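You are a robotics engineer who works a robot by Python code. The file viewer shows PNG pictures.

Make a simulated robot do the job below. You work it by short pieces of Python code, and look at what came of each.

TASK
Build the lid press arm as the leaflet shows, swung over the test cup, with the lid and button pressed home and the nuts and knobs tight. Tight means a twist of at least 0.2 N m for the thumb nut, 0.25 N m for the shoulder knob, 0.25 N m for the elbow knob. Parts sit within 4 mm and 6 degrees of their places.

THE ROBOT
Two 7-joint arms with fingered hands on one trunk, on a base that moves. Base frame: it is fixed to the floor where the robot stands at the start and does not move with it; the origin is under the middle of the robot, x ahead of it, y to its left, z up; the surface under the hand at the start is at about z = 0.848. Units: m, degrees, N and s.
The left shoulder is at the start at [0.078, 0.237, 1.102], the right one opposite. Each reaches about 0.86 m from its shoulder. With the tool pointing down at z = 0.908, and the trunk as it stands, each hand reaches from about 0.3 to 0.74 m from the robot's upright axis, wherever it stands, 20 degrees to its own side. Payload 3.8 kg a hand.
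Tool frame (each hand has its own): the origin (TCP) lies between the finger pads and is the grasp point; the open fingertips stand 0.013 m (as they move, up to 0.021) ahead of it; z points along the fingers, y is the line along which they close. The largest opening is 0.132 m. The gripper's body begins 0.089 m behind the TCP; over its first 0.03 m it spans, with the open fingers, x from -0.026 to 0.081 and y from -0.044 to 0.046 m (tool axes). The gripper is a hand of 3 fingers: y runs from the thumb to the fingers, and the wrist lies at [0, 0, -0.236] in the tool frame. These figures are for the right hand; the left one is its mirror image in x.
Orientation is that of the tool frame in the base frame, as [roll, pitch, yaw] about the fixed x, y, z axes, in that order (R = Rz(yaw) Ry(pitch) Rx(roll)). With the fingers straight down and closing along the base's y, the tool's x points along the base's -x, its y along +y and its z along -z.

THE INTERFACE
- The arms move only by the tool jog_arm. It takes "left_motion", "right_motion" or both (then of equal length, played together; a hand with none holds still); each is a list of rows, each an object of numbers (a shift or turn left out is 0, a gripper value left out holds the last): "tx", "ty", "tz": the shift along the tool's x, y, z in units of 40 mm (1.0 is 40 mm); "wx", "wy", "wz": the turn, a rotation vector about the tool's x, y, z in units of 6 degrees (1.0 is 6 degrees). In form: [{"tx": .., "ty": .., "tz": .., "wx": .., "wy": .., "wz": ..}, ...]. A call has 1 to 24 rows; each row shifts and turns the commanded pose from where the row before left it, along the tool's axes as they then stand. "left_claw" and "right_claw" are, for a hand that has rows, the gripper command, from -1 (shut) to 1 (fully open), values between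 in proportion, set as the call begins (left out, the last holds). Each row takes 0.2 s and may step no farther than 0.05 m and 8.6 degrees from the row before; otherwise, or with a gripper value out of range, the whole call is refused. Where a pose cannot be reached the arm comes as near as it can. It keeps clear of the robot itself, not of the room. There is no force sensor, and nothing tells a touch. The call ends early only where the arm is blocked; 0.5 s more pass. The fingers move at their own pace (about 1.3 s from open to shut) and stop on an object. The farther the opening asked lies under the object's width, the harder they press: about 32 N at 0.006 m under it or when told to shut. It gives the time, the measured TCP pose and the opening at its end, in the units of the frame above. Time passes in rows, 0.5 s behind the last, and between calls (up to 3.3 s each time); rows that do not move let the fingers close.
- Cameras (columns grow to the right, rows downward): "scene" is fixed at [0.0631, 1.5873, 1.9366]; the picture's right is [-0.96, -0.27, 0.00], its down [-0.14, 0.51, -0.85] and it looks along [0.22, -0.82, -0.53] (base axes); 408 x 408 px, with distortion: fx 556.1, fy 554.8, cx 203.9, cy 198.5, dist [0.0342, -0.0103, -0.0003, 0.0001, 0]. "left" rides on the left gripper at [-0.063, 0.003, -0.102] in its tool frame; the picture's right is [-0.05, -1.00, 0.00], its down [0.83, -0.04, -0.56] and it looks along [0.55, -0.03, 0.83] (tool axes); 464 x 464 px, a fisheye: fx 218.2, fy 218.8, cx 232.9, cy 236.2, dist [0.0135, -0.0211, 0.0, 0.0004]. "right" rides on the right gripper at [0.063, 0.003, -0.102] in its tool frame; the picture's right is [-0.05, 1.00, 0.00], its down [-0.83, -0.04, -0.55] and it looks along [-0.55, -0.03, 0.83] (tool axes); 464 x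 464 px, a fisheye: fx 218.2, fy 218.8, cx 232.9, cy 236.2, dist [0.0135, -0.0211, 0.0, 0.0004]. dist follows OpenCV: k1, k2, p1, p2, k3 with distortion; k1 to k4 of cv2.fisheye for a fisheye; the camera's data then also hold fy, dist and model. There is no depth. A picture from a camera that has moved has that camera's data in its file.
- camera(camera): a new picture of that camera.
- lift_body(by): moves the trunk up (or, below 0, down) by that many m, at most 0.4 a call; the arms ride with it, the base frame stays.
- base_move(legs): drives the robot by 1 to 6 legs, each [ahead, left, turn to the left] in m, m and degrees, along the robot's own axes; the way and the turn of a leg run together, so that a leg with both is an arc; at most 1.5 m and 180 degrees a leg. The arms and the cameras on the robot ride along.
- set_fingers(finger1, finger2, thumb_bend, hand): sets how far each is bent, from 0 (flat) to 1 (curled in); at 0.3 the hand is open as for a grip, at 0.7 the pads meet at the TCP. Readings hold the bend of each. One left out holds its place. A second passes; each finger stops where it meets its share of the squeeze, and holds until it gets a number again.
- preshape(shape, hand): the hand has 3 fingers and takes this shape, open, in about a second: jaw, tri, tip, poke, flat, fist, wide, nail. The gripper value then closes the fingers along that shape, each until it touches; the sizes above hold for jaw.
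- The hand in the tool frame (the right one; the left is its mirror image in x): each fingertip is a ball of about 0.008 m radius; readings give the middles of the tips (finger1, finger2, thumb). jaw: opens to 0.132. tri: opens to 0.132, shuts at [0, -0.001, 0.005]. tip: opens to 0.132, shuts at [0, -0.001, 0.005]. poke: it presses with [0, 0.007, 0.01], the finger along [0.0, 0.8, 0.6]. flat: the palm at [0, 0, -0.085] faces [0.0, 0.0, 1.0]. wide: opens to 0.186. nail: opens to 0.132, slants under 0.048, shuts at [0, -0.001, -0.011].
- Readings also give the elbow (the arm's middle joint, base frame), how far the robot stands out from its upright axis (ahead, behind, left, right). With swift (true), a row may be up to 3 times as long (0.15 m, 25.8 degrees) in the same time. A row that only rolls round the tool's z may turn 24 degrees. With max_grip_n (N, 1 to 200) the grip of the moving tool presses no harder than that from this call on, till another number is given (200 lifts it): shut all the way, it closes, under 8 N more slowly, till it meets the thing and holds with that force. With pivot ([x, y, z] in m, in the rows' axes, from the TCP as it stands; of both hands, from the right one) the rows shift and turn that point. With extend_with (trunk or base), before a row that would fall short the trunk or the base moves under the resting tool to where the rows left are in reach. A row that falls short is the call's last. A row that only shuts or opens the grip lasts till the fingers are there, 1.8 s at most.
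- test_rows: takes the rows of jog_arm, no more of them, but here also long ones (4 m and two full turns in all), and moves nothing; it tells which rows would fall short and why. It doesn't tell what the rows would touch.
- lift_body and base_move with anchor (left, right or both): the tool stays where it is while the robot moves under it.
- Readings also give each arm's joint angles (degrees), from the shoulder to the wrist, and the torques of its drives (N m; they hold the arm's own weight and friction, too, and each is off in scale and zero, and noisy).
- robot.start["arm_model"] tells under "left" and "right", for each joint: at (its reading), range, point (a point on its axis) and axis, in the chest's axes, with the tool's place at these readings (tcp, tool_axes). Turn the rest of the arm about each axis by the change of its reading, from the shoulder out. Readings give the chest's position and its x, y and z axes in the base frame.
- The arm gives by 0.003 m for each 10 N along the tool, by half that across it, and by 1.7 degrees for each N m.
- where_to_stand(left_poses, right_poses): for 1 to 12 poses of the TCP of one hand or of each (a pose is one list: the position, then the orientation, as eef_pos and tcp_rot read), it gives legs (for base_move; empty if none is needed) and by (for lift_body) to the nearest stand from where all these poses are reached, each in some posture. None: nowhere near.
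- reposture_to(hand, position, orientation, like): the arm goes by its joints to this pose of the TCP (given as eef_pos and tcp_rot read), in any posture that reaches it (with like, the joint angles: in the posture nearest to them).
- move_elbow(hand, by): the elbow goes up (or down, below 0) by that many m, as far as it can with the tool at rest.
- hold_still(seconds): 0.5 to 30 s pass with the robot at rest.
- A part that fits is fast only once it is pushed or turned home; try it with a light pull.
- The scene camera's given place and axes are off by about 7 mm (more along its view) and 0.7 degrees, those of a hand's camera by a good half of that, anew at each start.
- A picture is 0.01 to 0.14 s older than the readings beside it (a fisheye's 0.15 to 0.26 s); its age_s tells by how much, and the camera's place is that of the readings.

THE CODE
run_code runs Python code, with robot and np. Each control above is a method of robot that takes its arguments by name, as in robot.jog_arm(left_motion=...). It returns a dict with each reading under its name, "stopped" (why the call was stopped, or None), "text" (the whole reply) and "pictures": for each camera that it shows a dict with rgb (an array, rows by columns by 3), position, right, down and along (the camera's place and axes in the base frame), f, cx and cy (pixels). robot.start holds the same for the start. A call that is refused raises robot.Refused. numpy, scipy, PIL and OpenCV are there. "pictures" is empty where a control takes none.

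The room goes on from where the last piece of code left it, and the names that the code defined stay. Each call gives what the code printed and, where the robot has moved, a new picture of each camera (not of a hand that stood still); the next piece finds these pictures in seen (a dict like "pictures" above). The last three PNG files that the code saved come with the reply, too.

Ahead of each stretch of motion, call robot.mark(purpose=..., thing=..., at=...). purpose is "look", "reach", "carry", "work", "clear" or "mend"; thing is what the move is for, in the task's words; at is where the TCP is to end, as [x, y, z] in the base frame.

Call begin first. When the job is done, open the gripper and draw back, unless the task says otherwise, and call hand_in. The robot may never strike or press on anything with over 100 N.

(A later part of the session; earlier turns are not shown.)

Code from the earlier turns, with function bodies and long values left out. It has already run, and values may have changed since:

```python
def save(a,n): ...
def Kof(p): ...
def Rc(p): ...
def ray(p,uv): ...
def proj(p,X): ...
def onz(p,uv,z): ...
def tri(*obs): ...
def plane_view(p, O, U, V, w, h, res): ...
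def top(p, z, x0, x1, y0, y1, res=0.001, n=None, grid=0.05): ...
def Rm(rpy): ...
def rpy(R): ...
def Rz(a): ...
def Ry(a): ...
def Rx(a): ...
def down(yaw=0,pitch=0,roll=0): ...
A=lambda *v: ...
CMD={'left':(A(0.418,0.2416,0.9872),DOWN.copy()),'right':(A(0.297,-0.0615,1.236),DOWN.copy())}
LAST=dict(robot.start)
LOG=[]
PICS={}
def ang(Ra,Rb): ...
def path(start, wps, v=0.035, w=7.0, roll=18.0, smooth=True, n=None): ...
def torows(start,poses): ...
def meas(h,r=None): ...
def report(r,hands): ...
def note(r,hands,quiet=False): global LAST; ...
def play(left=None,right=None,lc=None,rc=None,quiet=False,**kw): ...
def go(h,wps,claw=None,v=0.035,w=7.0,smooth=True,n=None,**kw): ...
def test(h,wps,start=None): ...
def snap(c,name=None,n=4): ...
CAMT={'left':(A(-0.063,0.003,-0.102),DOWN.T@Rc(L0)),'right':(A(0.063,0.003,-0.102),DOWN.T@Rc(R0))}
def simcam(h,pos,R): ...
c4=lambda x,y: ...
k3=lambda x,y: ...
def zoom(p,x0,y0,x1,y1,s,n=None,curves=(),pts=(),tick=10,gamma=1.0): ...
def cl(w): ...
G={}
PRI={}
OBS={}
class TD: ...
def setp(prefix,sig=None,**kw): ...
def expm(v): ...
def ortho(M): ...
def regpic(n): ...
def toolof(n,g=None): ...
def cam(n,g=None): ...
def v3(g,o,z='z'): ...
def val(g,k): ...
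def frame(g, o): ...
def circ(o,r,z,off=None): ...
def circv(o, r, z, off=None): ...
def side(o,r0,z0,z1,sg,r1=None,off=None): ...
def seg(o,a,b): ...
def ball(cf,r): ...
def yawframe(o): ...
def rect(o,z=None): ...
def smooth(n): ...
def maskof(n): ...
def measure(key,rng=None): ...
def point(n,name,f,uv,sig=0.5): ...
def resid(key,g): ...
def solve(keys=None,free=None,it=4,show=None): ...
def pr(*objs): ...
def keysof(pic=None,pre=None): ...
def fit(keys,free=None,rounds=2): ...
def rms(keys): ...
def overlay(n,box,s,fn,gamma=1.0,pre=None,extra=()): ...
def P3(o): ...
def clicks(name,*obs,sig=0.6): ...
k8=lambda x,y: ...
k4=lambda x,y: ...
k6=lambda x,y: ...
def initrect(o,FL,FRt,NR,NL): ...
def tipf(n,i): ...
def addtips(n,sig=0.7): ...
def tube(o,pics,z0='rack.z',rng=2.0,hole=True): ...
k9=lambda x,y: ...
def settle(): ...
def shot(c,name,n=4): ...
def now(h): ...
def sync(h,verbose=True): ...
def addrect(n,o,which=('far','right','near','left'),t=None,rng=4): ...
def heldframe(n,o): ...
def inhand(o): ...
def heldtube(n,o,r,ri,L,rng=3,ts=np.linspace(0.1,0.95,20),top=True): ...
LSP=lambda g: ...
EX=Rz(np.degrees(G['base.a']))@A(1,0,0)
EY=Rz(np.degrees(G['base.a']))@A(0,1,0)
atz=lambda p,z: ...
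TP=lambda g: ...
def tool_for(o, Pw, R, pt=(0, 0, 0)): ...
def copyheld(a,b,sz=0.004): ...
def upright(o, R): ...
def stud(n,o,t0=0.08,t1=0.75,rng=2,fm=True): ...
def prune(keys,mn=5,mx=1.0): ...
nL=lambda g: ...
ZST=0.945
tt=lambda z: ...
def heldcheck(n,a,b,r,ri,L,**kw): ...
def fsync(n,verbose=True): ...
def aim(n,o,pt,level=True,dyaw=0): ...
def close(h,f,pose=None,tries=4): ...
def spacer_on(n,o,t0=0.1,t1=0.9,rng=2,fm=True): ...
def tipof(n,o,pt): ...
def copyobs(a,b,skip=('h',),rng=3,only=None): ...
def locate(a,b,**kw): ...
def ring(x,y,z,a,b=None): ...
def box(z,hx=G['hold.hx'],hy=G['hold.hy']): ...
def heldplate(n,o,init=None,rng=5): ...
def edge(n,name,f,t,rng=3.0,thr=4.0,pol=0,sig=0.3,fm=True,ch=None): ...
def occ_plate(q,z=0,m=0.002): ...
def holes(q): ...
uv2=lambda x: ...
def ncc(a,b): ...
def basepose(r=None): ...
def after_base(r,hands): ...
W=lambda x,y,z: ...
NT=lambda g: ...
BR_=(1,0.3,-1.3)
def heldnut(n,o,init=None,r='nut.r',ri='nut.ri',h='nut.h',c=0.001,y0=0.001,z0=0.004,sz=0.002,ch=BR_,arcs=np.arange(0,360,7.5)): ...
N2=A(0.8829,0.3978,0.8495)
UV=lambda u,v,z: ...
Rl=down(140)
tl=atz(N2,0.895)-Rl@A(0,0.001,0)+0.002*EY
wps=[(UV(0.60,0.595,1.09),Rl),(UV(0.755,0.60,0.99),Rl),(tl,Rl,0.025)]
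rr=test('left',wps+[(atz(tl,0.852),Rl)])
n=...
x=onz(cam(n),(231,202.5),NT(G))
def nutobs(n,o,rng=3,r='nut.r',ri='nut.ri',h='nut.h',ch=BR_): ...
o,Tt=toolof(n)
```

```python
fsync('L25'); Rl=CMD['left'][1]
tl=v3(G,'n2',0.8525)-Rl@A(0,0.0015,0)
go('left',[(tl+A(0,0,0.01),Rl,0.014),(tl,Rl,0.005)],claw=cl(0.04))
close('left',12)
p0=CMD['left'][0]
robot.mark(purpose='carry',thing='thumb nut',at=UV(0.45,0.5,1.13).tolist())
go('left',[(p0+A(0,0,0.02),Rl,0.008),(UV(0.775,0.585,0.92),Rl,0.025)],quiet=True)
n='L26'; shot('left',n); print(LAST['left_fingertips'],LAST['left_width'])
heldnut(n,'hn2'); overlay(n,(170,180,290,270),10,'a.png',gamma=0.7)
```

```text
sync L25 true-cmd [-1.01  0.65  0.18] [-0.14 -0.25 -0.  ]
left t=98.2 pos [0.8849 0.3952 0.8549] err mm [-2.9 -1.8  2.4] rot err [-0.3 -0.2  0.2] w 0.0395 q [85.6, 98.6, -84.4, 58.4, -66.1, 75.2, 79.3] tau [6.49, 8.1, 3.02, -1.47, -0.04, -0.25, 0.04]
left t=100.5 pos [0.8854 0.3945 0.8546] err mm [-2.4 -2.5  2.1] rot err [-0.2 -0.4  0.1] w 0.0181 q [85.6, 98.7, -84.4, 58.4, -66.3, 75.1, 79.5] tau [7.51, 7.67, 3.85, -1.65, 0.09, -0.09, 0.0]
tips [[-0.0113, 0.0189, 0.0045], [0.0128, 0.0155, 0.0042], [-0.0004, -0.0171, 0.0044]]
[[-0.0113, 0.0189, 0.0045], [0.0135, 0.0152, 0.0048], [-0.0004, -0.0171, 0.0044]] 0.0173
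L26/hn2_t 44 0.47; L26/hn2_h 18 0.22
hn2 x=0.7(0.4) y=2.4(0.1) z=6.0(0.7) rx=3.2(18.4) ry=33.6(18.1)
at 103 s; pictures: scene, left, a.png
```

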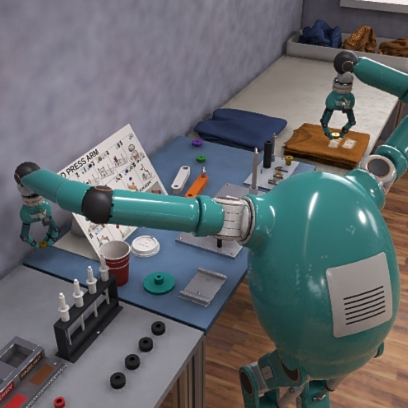

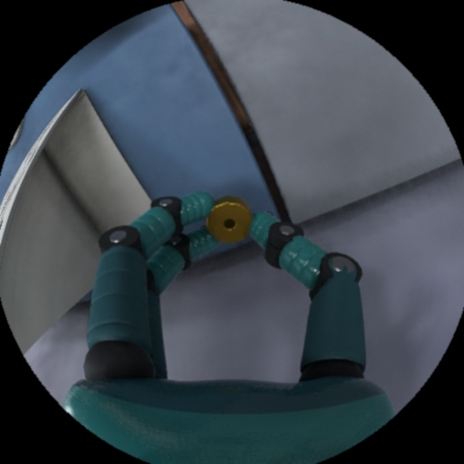

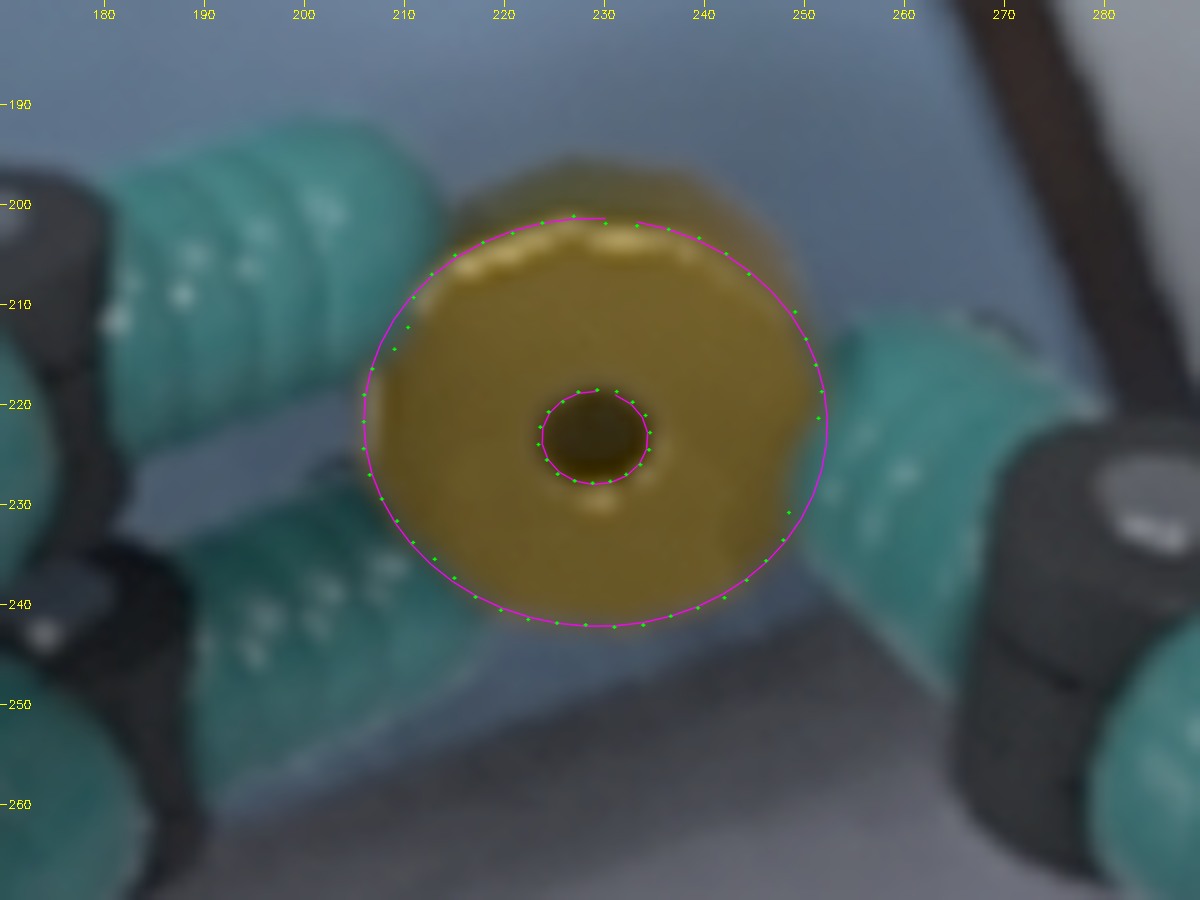

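```python
b,hd=basepose(); tl=W(0.36,0.30,1.13); print(uv2(tl))
wps=[(UV(0.73,0.60,1.01),Rl),(UV(0.60,0.565,1.10),Rl),(tl,down(hd+190))]
rr=test('left',wps)
if 'every row' in rr['text']:
    go('left',wps,v=0.04)
    tgt=-0.01*EX+0.04*EY; H1=-5.0; d=Rz(-H1)@(tgt-b); print(d)
    r=robot.base_move(legs=[[0.0,0.0,float(H1-hd)],[float(d[0]),float(d[1]),0.0]]); after_base(r,['left','right']); print(r['stopped'],r['robot x, y, heading'])
    shot('left','L27'); shot('right','R27')
```

```text
[0.4844 0.3264 1.13  ]
every row is in reach
left fingertips at the last pose, as now bent (base frame): [[0.516, 0.218, 1.125], [0.536, 0.205, 1.125], [0.548, 0.237, 1.126]]
left t=106.0 pos [0.5366 0.2249 1.1321] err mm [-2.7  0.5  2.1] rot err [-0.1  0.1 -0.2] w 0.0172 q [27.1, 137.0, 21.7, 108.7, -39.4, 92.8, 136.0] tau [6.07, 6.2, 3.22, -3.8, -0.14, -0.17, 0.01]
[-0.0576 -0.2835  0.    ]
left t=111.5 pos [0.3831 0.3092 1.1311] err mm [-0.8 -4.   1.1] rot err [ 0.2 -0.2 -0.2] w 0.0177 q [27.2, 137.2, 21.6, 109.0, -39.6, 92.6, 136.1] tau [5.79, 7.13, 3.28, -4.21, -0.02, -0.08, 0.01]
right t=111.5 pos [ 0.3054 -0.2563  1.1366] err mm [ 0.  -4.1 -3.4] rot err [-0.2  0.1 -0. ] w 0.0167 q [138.4, 95.7, -68.9, 120.4, 130.8, -111.4, -5.7] tau [6.85, -1.03, 4.69, -3.14, 0.05, -0.07, -0.04]
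None [-0.0003, 0.0451, -4.9]
at 112 s; pictures: scene, right, left
```

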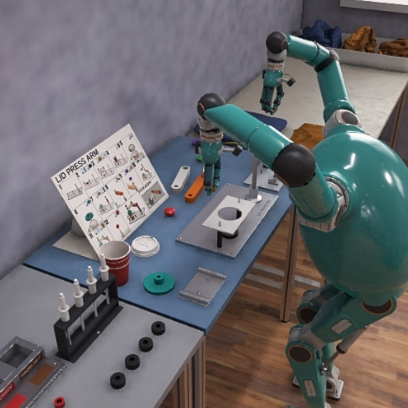

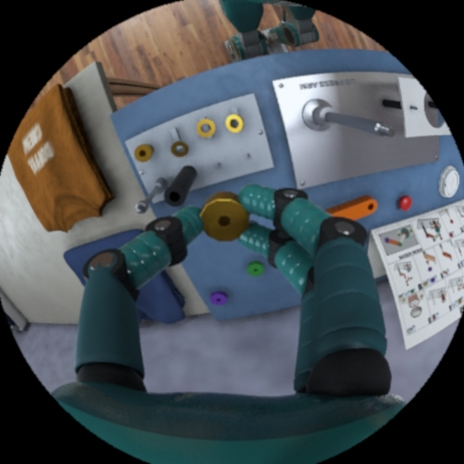

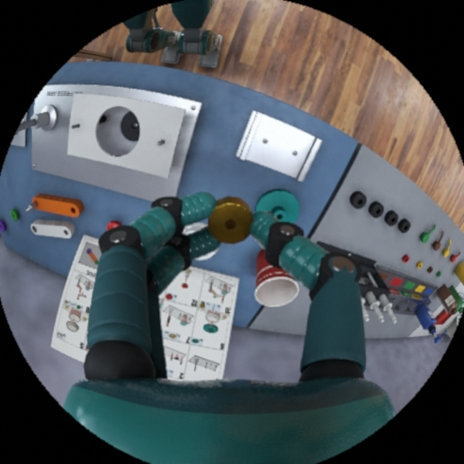

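```python
def loosen(n,t=0.003,r=0.006):
    for a in 'xy': PRI['p'+n+'.t'+a]=(0,t)
    PRI['p'+n+'.rz']=(0,r)
OCH=occ_plate('holS','holS.z')
def postobs(n,z0=0.905,z1=1.0,rng=3,fm=True):
    for sg in (1,-1): edge(n,'post_s%d'%sg,side('post','post.r',z0,z1,sg),np.linspace(0.0,1,12),rng=rng,fm=fm)
def loc(n,base=('far','right','near','left'),hol=('far','right','near','left'),rack=(),post=False,rng=4,extra=None):
    PICS[n].setdefault('occ',[]).append(OCH)
    addrect(n,'base',base,rng=rng); 
    oc=PICS[n]['occ']; PICS[n]['occ']=[o_ for o_ in oc if o_ is not OCH]; addrect(n,'holS',hol,rng=rng); PICS[n]['occ']=oc
    addrect(n,'rack',rack,rng=rng)
    if post: postobs(n)
    if extra: extra()
    ks=lambda:[k for k in keysof(n) if not k[1].startswith('tip') and not (k[1][0]=='h' and k[1][:3]!='hol')]
    fit(ks(),free=['p'+n+'.'],rounds=2)
    for k in ks():
        if 't' in OBS[k]: OBS[k]['rng']=1.6
    fit(ks(),free=['p'+n+'.'],rounds=1); prune(ks(),mx=0.7); solve(ks(),free=['p'+n+'.'],it=2); rms(ks()); pr('p'+n)
loosen('L27'); loosen('R27'); loc('L27'); loc('R27',rack=('far','near','left','right'),post=True)
fsync('L27'); fsync('R27')
heldnut('L27','hn2b','hn2'); heldnut('R27','hn1c','hn1b')
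```

```text
L27/base_far 37 0.14; L27/base_right 23 0.46; L27/base_near 32 0.23; L27/base_left 37 0.17; L27/holS_far 40 0.13; L27/holS_right 39 0.21; L27/holS_near 36 0.43; L27/holS_left 40 0.30
pL27 tx=-0.3(0.3) ty=2.2(0.2) tz=0.3(0.3) rx=-0.3(0.8) ry=-0.1(1.1) rz=-1.7(0.9)
pruned ('R27', 'base_left') 2
pruned ('R27', 'holS_near') 1
pruned ('R27', 'holS_left') 0
R27/base_far 12 0.25; R27/base_right 40 0.14; R27/base_near 27 0.38; R27/holS_far 23 0.15; R27/holS_right 40 0.63; R27/rack_far 31 0.18; R27/rack_near 40 0.16; R27/rack_left 40 0.23; R27/rack_right 37 0.13; R27/post_s1 12 0.27; R27/post_s-1 12 0.14
pR27 tx=0.4(0.3) ty=1.2(0.3) tz=-1.9(0.2) rx=-1.2(0.9) ry=1.4(0.9) rz=-2.3(0.5)
sync L27 true-cmd [ 0.24 -1.34  1.6 ] [ 0.34 -0.15 -0.36]
sync R27 true-cmd [-0.15 -1.13 -4.32] [-0.36  0.17 -0.08]
L27/hn2b_t 42 0.78; L27/hn2b_h 6 1.33
hn2b x=-2.6(1.1) y=1.3(0.1) z=3.8(1.7) rx=-215.8(29.7) ry=356.9(32.1)
R27/hn1c_t 45 0.46; R27/hn1c_h 18 0.31
hn1c x=-2.3(0.3) y=-0.9(0.1) z=6.3(0.7) rx=-33.7(19.1) ry=-17.8(18.1)
at 112 s; pictures: none, as the robot has not moved
```

```python
print(PICS['L26']['tips'],PICS['L27']['tips'],PICS['R27']['tips'])
save(np.hstack([zoom(PICS['L26'],190,180,270,260,9,gamma=0.7),overlay('L27',(190,180,270,260),9,None,gamma=0.7,pre='hn')]),'a.png')
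save(np.hstack([zoom(PICS['R23'],185,175,265,255,9,gamma=0.7),overlay('R27',(185,175,265,255),9,None,gamma=0.7,pre='hn')]),'b.png')
```

```text
[[-0.0113, 0.0189, 0.0045], [0.0135, 0.0152, 0.0048], [-0.0004, -0.0171, 0.0044]] [[-0.0121, 0.018, 0.0042], [0.0122, 0.0146, 0.0031], [-0.0004, -0.0171, 0.0044]] [[0.0119, 0.0158, 0.0052], [-0.0117, 0.0142, 0.0048], [-0.0001, -0.0192, 0.0042]]
at 112 s; pictures: a.png, b.png
```

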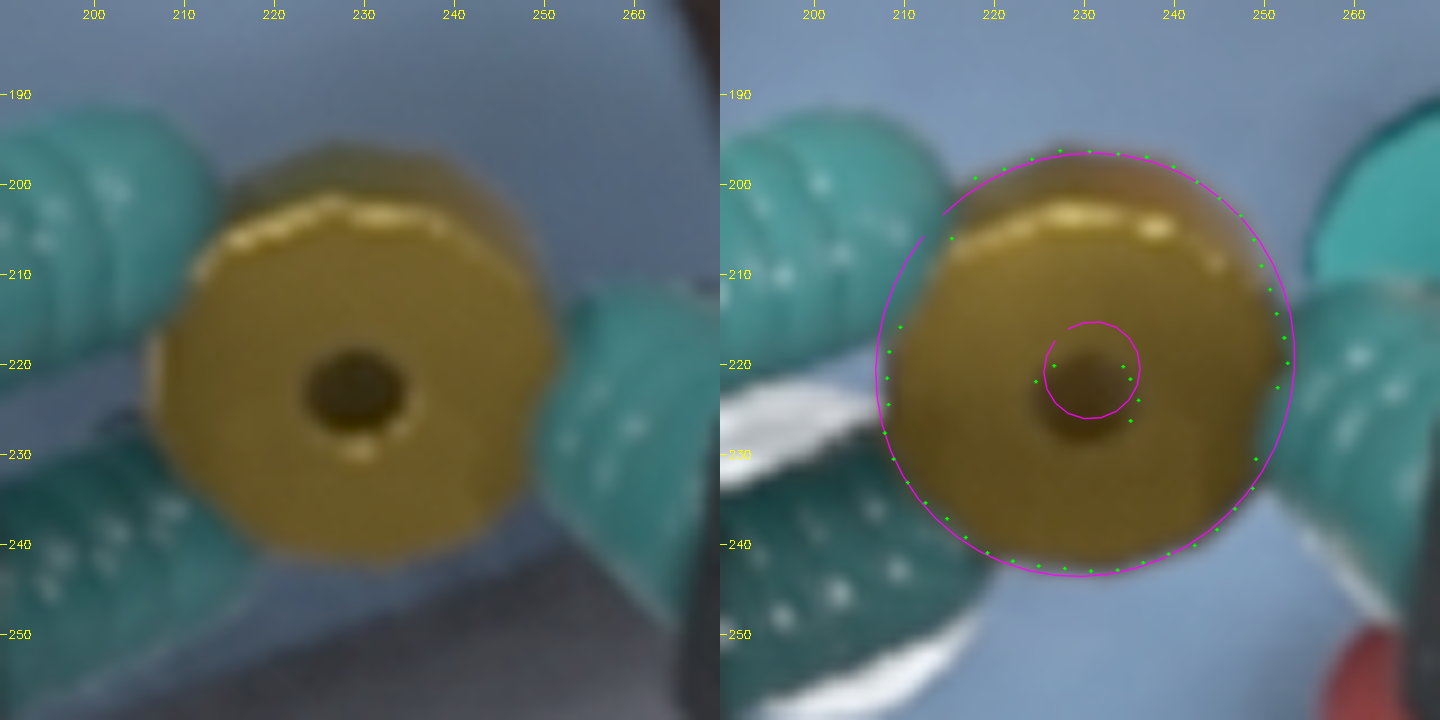

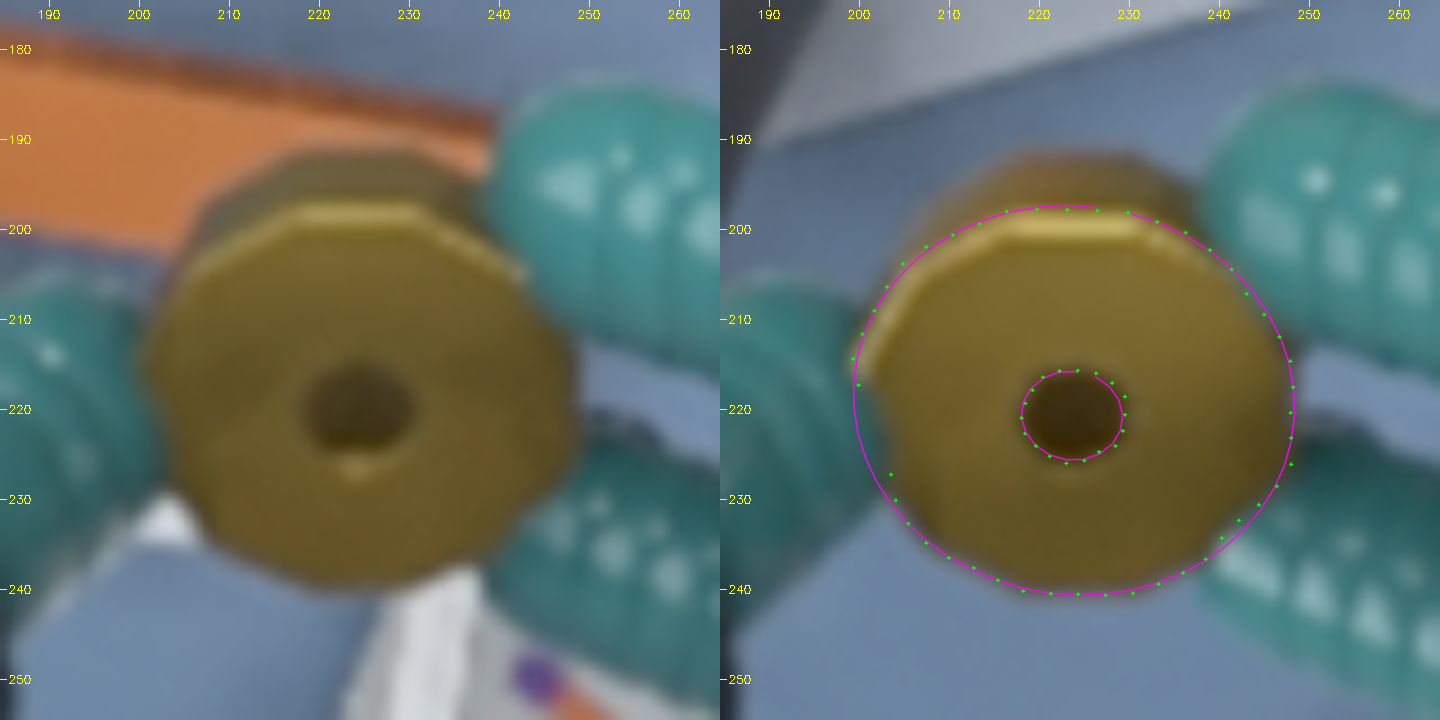

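```python
def heldnut(n,o,init=None,r='nut.r',ri='nut.ri',h='nut.h',c=0.001,y0=0.001,z0=0.0053,sz=0.0005,ch=BR_,st=0.02,hole=True,rng=2.5):
    for k in keysof(n,o+'_'): del OBS[k]
    setp(o,x=0,y=y0,z=(z0,sz),rx=(0,st),ry=(0,st))
    if init:
        t,_=inhand(init); cp=CAMT[PICS[n]['cam']][0]; t=cp+(t-cp)*(z0-cp[2])/(t[2]-cp[2]); G[o+'.x'],G[o+'.y']=t[0],t[1]
    q=heldframe(n,o)
    if hole: edge(n,o+'_h',circv(q,ri,-0.0003),np.arange(0,360,20.),rng=rng,fm=False,sig=0.4)
    edge(n,o+'_t',circv(q,r,-c),np.arange(140,221,8.),rng=rng,fm=False,ch=ch)
    fit(keysof(n,o+'_'),free=[o+'.'],rounds=2)
    edge(n,o+'_t',circv(q,r,-c),np.arange(45,316,7.5),rng=1.8,fm=False,ch=ch)
    edge(n,o+'_b',circv(q,r,lambda g:c-g[h]),np.arange(-42,43,7.),rng=2,fm=False,ch=(0,0,1),sig=0.5)
    fit(keysof(n,o+'_'),free=[o+'.'],rounds=2); rms(keysof(n,o+'_')); pr(o); return q
heldnut('L27','hn2b','hn2'); heldnut('R27','hn1c','hn1b')
f=aim('L27','hn2b',(0,0,-G['nut.h']),level=False)
tl,_=f(v3(G,'stL',0.952)); Rl=down(190)
tl=tool_for('hn2b',v3(G,'stL',0.952),Rl,(0,0,-G['nut.h']))
robot.mark(purpose='carry',thing='thumb nut',at=tl.tolist())
rr=test('left',[(tl+A(0,0.01,0.04),Rl),(tl,Rl)])
go('left',[(tl+A(0,0.01,0.04),Rl),(tl,Rl,0.02)])
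print([l for l in LAST['text'].split('\n') if 'allow' in l])
n='L28'; shot('left',n); loc(n,post=True); heldnut(n,'hn2c','hn2b')
b,ax=tipof(n,'hn2c',(0,0,-G['nut.h'])); print(b,(b-v3(G,'stL',ZST))*1e3,ax)
overlay(n,(40,30,440,330),3,'a.png',gamma=0.8)
```

```text
L27/hn2b_h 18 0.36; L27/hn2b_t 31 0.70; L27/hn2b_b 13 0.32
hn2b x=0.4(0.2) y=1.7(0.1) z=5.0(0.3) rx=-13.3(14.0) ry=28.7(13.2)
R27/hn1c_h 18 0.27; R27/hn1c_t 34 0.57; R27/hn1c_b 12 0.37
hn1c x=-1.7(0.2) y=-0.8(0.1) z=5.4(0.3) rx=-20.8(13.6) ry=-8.7(12.3)
every row is in reach
left fingertips at the last pose, as now bent (base frame): [[0.369, 0.19, 0.96], [0.392, 0.197, 0.962], [0.375, 0.226, 0.962]]
left t=114.1 pos [0.3774 0.2088 0.9655] err mm [-0.4 -2.3 -1.3] rot err [ 0.  -0.2 -0.1] w 0.0179 q [-6.5, 144.4, 41.5, 126.5, -52.3, 62.5, 163.7] tau [8.62, 2.06, 3.42, -3.4, 0.0, -0.15, -0.03]
["left joints allow a turn about the tool's z of: [350.0, -10.0]"]
pruned ('L28', 'base_right') 0
pruned ('L28', 'post_s1') 0
pruned ('L28', 'post_s-1') 0
L28/base_far 28 0.33; L28/base_near 24 0.16; L28/base_left 5 0.61; L28/holS_far 22 0.20; L28/holS_right 30 0.31; L28/holS_near 36 0.54; L28/holS_left 24 0.24
pL28 tx=-2.1(0.1) ty=2.2(0.1) tz=-0.6(0.1) rx=3.5(0.9) ry=0.9(0.8) rz=0.8(0.6)
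L28/hn2c_h 18 0.35; L28/hn2c_t 33 0.54; L28/hn2c_b 13 0.58
hn2c x=1.3(0.2) y=1.8(0.1) z=5.6(0.3) rx=-25.5(13.6) ry=8.2(12.7)
[0.3794 0.2086 0.9493] [ 0.62   -0.7973  4.3242] [-0.0152  0.0171  0.9997]
at 115 s; pictures: scene, left, a.png
```

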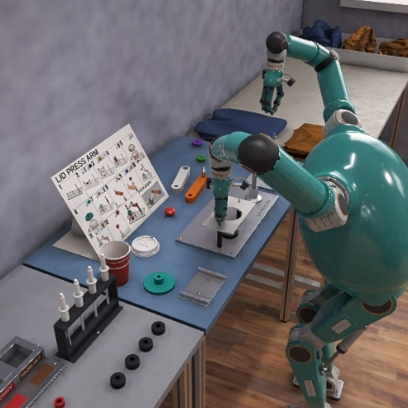

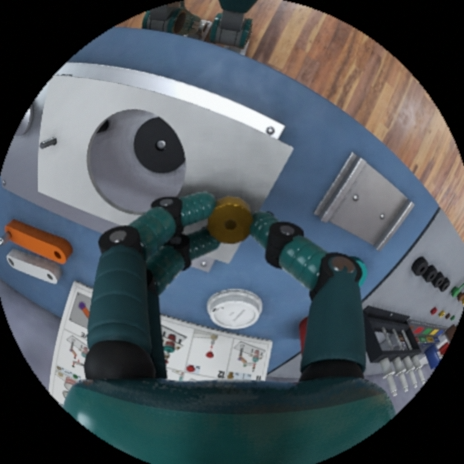

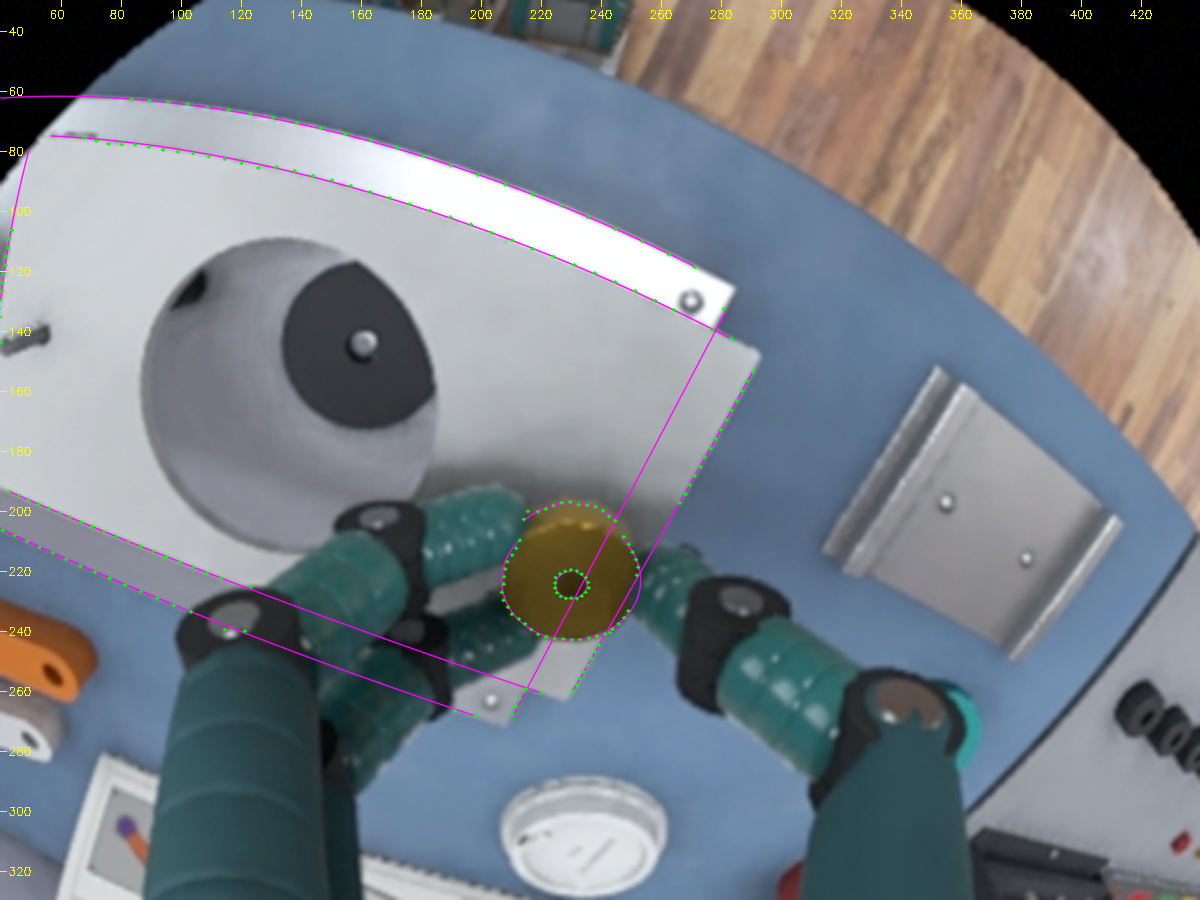

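```python
fsync('L28'); f=aim('L28','hn2c',(0,0,-G['nut.h']),level=False)
robot.mark(purpose='work',thing='thumb nut',at=f(v3(G,'stL',0.930))[0].tolist())
print(LAST['left_joint torques'])
play(left=[f(v3(G,'stL',z)) for z in (0.9475,0.946,0.9445,0.943,0.942)])
def nutcheck(n,o,init,target,**kw):
    h=PICS[n]['cam']; loc(n,**kw); heldnut(n,o,init,z0=G[init+'.z'],sz=0.001)
    b,ax=tipof(n,o,(0,0,-G['nut.h'])); print('nut bottom',b,np.round((b-v3(G,target,ZST))*1e3,2),ax,'true-cmd',np.round((toolof(n)[0]-CMD[h][0])*1e3,2),LAST[h+'_fingertips'])
n='L29'; shot('left',n); nutcheck(n,'hn2d','hn2c','stL')
save(np.hstack([zoom(PICS['L28'],190,180,270,260,9,gamma=0.7),zoom(PICS[n],190,180,270,260,9,gamma=0.7)]),'a.png')
```

```text
sync L28 true-cmd [-0.13 -0.82 -2.02] [ 0.38 -0.16 -0.17]
[9.44, 2.0, 3.86, -3.47, 0.03, -0.06, 0.0]
left t=115.9 pos [0.3765 0.2096 0.9606] err mm [-0.5 -1.5  3.2] rot err [-0.  -0.3 -0.1] w 0.0186 q [-6.8, 144.5, 41.0, 127.1, -52.9, 61.4, 164.1] tau [6.51, 3.28, 2.83, -1.92, -0.08, -0.37, 0.01]
pruned ('L29', 'base_right') 0
L29/base_far 26 0.32; L29/base_near 24 0.22; L29/base_left 5 0.59; L29/holS_far 24 0.20; L29/holS_right 30 0.33; L29/holS_near 36 0.55; L29/holS_left 26 0.23
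pL29 tx=-0.3(0.1) ty=-1.0(0.1) tz=-1.2(0.1) rx=2.7(0.9) ry=1.4(0.8) rz=2.2(0.6)
L29/hn2d_h 18 0.55; L29/hn2d_t 35 0.45; L29/hn2d_b 11 0.46
hn2d x=1.4(0.2) y=1.7(0.1) z=4.9(0.4) rx=-23.6(13.9) ry=34.1(13.9)
nut bottom [0.3787 0.209  0.9453] [-0.   -0.4   0.33] [-0.0425  0.0129  0.999 ] true-cmd [-0.43 -0.53  2.63] [[-0.0117, 0.0183, 0.0051], [0.0122, 0.0146, 0.0031], [-0.0004, -0.0171, 0.0044]]
at 116 s; pictures: scene, left, a.png
```

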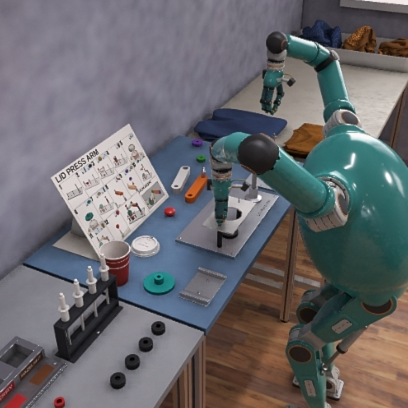

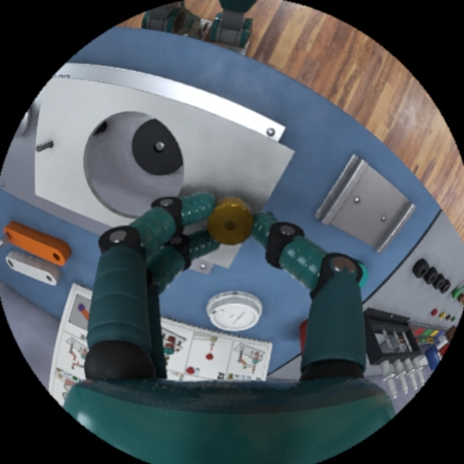

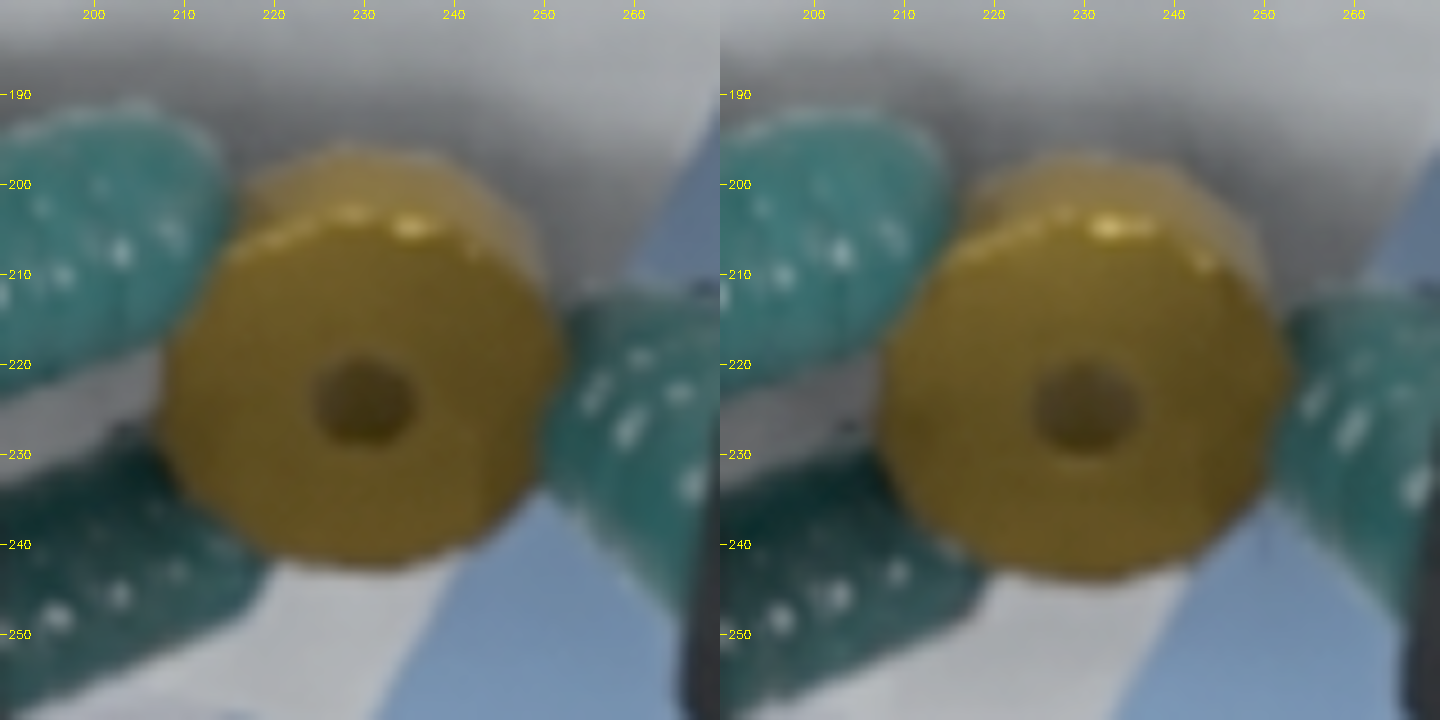

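```python
def twist(h,deg,piv,step=20.0,feed=0.0,quiet=False,**kw):
    # clockwise (seen from above) about tool z through piv (tool frame); feed: total advance along tool z
    N=int(np.ceil(abs(deg)/step-1e-6)); rows=[]; k=max(1,int(round(N/3))) if feed else N+1; nf=len([i for i in range(N) if i%k==k-1]) if feed else 0
    for i in range(N):
        rows.append(dict(wz=deg/N/6))
        if feed and i%k==k-1: rows.append(dict(tz=feed/nf/0.04))
    for i in range(0,len(rows),24):
        part=rows[i:i+24]
        r=robot.jog_arm(**{h+'_motion':part},pivot=[float(piv[0]),float(piv[1]),0.0],**kw)
        p,R=CMD[h]; pv=A(piv[0],piv[1],0)
        for q in part:
            c_=p+R@pv+R@A(0,0,q.get('tz',0)*0.04); R=R@Rz(q.get('wz',0)*6); p=c_-R@pv
        CMD[h]=(p,R); note(r,[h],quiet)
        if r['stopped']: print(r['text']); break
    return r
piv=inhand('hn2d')[0]
twist('left',120,piv,step=15)
n='L30'; shot('left',n); nutcheck(n,'hn2e','hn2d','stL'); report(LAST,['left'])
save(np.hstack([zoom(PICS['L29'],190,180,270,260,9,gamma=0.7),zoom(PICS[n],190,180,270,260,9,gamma=0.7)]),'a.png')
```

```text
left t=118.3 pos [0.3816 0.2088 0.9603] err mm [ 0.8 -1.6  2.9] rot err [-0.1 -0.2  0.1] w 0.019 q [-24.0, 138.0, 60.9, 125.4, -61.3, 71.2, 50.2] tau [7.21, 1.42, 3.21, -2.03, -0.08, -0.05, -0.04]
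pruned ('L30', 'holS_left') 32
L30/base_far 15 0.10; L30/base_right 29 0.25; L30/base_near 6 0.15; L30/base_left 40 0.16; L30/holS_far 22 0.15; L30/holS_right 35 0.38; L30/holS_near 24 0.12
pL30 tx=-0.3(0.1) ty=0.6(0.1) tz=-0.4(0.1) rx=1.9(0.7) ry=-0.8(0.8) rz=0.5(0.7)
L30/hn2e_h 18 0.54; L30/hn2e_t 35 0.46; L30/hn2e_b 11 0.78
hn2e x=0.4(0.2) y=2.0(0.1) z=3.6(0.4) rx=-30.1(13.9) ry=46.3(14.0)
nut bottom [0.3799 0.2107 0.9462] [1.19 1.34 1.2 ] [0.0399 0.0336 0.9986] true-cmd [1.48 0.37 2.13] [[-0.0117, 0.0183, 0.0051], [0.0122, 0.0146, 0.0031], [-0.0004, -0.0171, 0.0044]]
left t=118.8 pos [0.3817 0.2089 0.9603] err mm [ 0.9 -1.5  2.9] rot err [-0.2 -0.2  0.1] w 0.019 q [-24.0, 138.0, 60.9, 125.4, -61.3, 71.2, 50.3] tau [7.59, 1.63, 3.06, -1.96, -0.1, -0.08, -0.05]
at 119 s; pictures: scene, left, a.png
```

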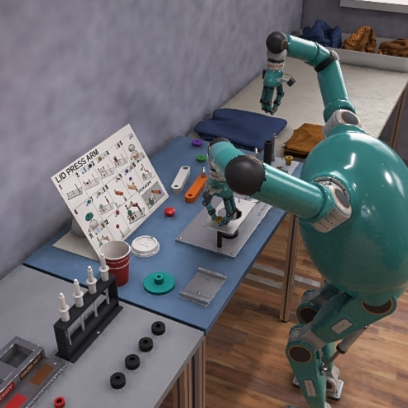

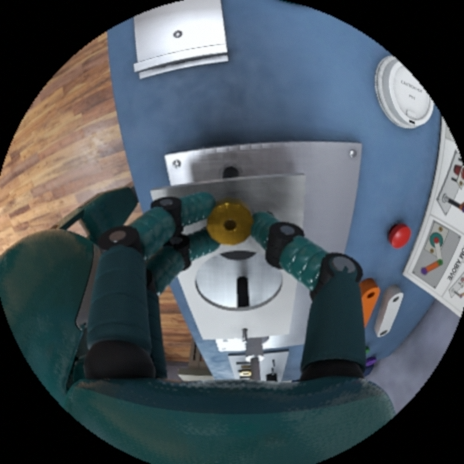

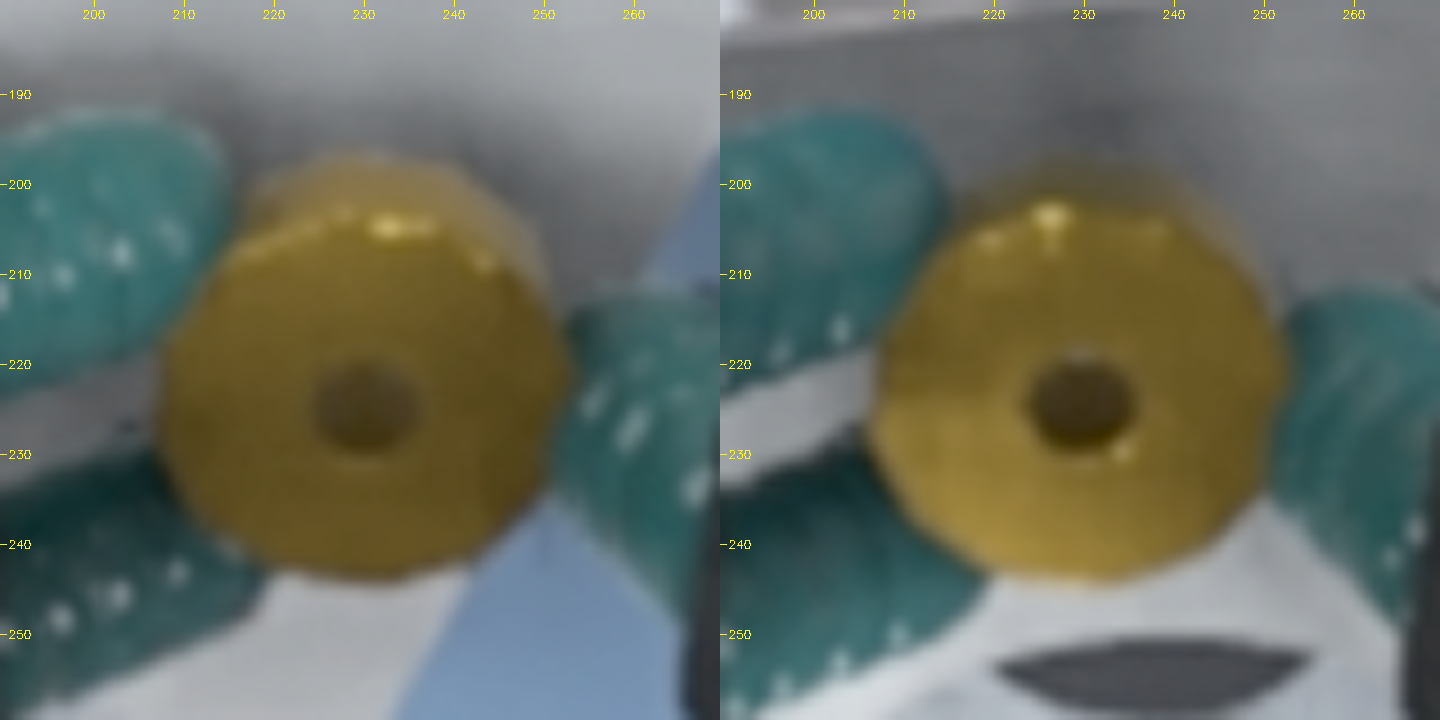

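```python
n='L30'
spacer_on(n,'stL',0.0,0.9,fm=False); spacer_on(n,'stR',0.0,0.9,fm=False)
for o in ('stL','stR'): edge(n,o+'_spb',circv(o,'sp1.r','base.z'),np.arange(-60,61,15.),fm=False,rng=2)
oc=PICS[n]['occ']; PICS[n]['occ']=[]
for sg in (1,-1): edge(n,'stR_s%d'%sg,side('stR',0.003,0.931,0.943,sg),np.linspace(0,1,8),rng=2,fm=False)
setp('holS',R=0.040); edge(n,'holS_R',circv('holS','holS.R','holS.z'),np.arange(100,261,6.),rng=3,fm=True)
PICS[n]['occ']=oc
ks=[k for k in keysof(n) if not k[1].startswith('hn')]; fit(ks,free=['pL30.','holS.R'],rounds=2); rms(ks); pr('pL30','holS')
b,ax=tipof(n,'hn2e',(0,0,-G['nut.h'])); print(np.round((b-v3(G,'stL',ZST))*1e3,2))
overlay(n,(150,140,320,350),6,'a.png',gamma=0.8,extra=[circ('stL',0.003,z)(G,None,np.arange(0,361,20.)) for z in (0.956,)]+[circ('stR',0.003,z)(G,None,np.arange(0,361,20.)) for z in (0.945,)])
S3=snap('scene','S30',8); print(proj(cam('S30'),v3(G,'stL',0.945)))
overlay('S30',(200,195,240,235),24,'b.png',extra=[np.linspace(v3(G,'stL',0.85),v3(G,'stL',0.96),5)])
```

```text
L30/base_far 15 0.10; L30/base_right 29 0.23; L30/base_near 6 0.20; L30/base_left 40 0.16; L30/holS_far 22 0.23; L30/holS_right 35 0.38; L30/holS_near 24 0.11; L30/stL_sp1 3 0.15; L30/stR_sp1 11 0.18; L30/stR_sp-1 10 0.25; L30/stL_spb 9 0.33; L30/stR_spb 9 0.11; L30/stR_s1 8 0.81; L30/stR_s-1 6 0.19; L30/holS_R 17 1.44
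pL30 tx=-0.3(0.1) ty=0.7(0.1) tz=-0.5(0.1) rx=1.5(0.7) ry=-1.6(0.7) rz=0.2(0.6)
holS x=363.9(0.1) y=134.4(0.1) z=929.3(0.3) a=-194.8(1.3) hx=53.2(0.0) hy=96.9(0.0) R=39.4(0.2)
[1.12 1.48 1.17]
[219.5413 221.2873]
at 119 s; pictures: a.png, b.png
```

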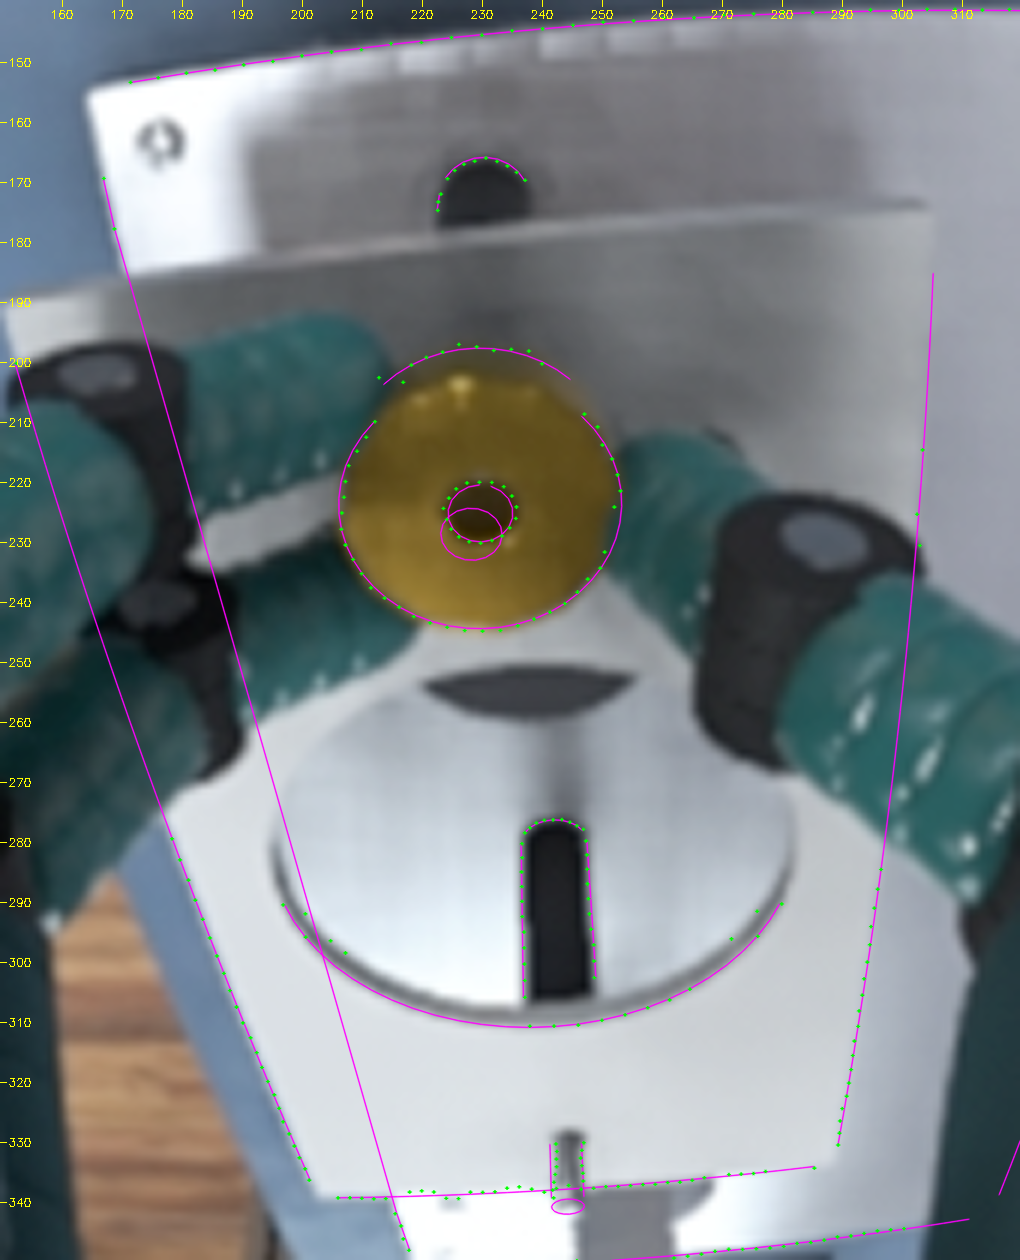

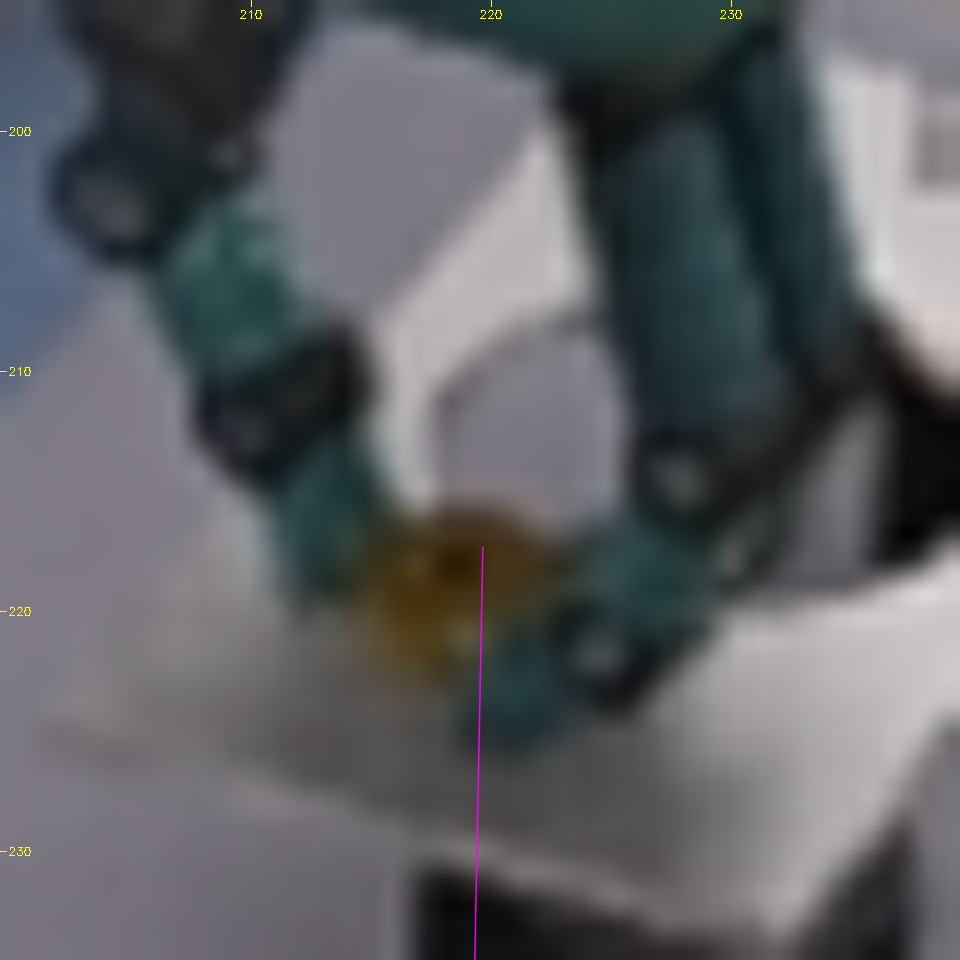

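```python
p,R=CMD['left']; d=A(-1.3e-3,-1.3e-3,0)
play(left=[(p+A(0,0,0.002),R),(p+d+A(0,0,0.002),R),(p+d+A(0,0,0.002),R),(p+d+A(0,0,0.0005),R)])
def loc2(n,a):
    PICS[n]['occ']=[]; locate(a,n); 
n='L31'; shot('left',n); loc2(n,'L30')
def nutcheck2(n,o,init,target,sz=0.001):
    h=PICS[n]['cam']; heldnut(n,o,init,z0=G[init+'.z'],sz=sz)
    b,ax=tipof(n,o,(0,0,-G['nut.h'])); print('nut bottom',b,np.round((b-v3(G,target,ZST))*1e3,2),ax,'true',toolof(n)[0],'true-cmd',np.round((toolof(n)[0]-CMD[h][0])*1e3,2),LAST[h+'_fingertips'])
nutcheck2(n,'hn2f','hn2e','stL'); print(toolof('L30')[0],toolof('L29')[0]); report(LAST,['left'])
overlay(n,(190,160,270,260),9,'a.png',gamma=0.8,extra=[circ('stL',0.003,z)(G,None,np.arange(0,361,20.)) for z in (0.955,)])
```

```text
left t=119.8 pos [0.3789 0.2082 0.9608] err mm [-0.6 -0.9  2.9] rot err [-0.1 -0.2  0.1] w 0.0189 q [-23.8, 138.1, 60.8, 125.7, -61.2, 71.1, 50.6] tau [7.25, 2.36, 3.33, -1.8, -0.06, -0.3, 0.06]
pruned ('L31', 'stL_sp1') 3
L31/hn2f_h 18 0.45; L31/hn2f_t 36 0.52; L31/hn2f_b 13 0.61
hn2f x=0.4(0.2) y=2.1(0.1) z=3.4(0.4) rx=-31.6(13.4) ry=28.7(13.6)
nut bottom [0.378  0.2104 0.9465] [-0.71  0.98  1.49] [0.0341 0.0161 0.9993] true [0.3805 0.2101 0.9597] true-cmd [0.91 1.05 1.82] [[-0.0117, 0.0183, 0.0051], [0.0122, 0.0146, 0.0031], [-0.0004, -0.0171, 0.0044]]
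[0.3822 0.2109 0.9595] [0.3766 0.2106 0.9601]
left t=120.3 pos [0.3788 0.2082 0.9608] err mm [-0.7 -0.9  2.9] rot err [-0.1 -0.2  0.1] w 0.0189 q [-23.8, 138.1, 60.8, 125.7, -61.2, 71.2, 50.6] tau [7.95, 1.51, 3.41, -1.56, 0.04, -0.23, 0.01]
at 120 s; pictures: scene, a.png
```

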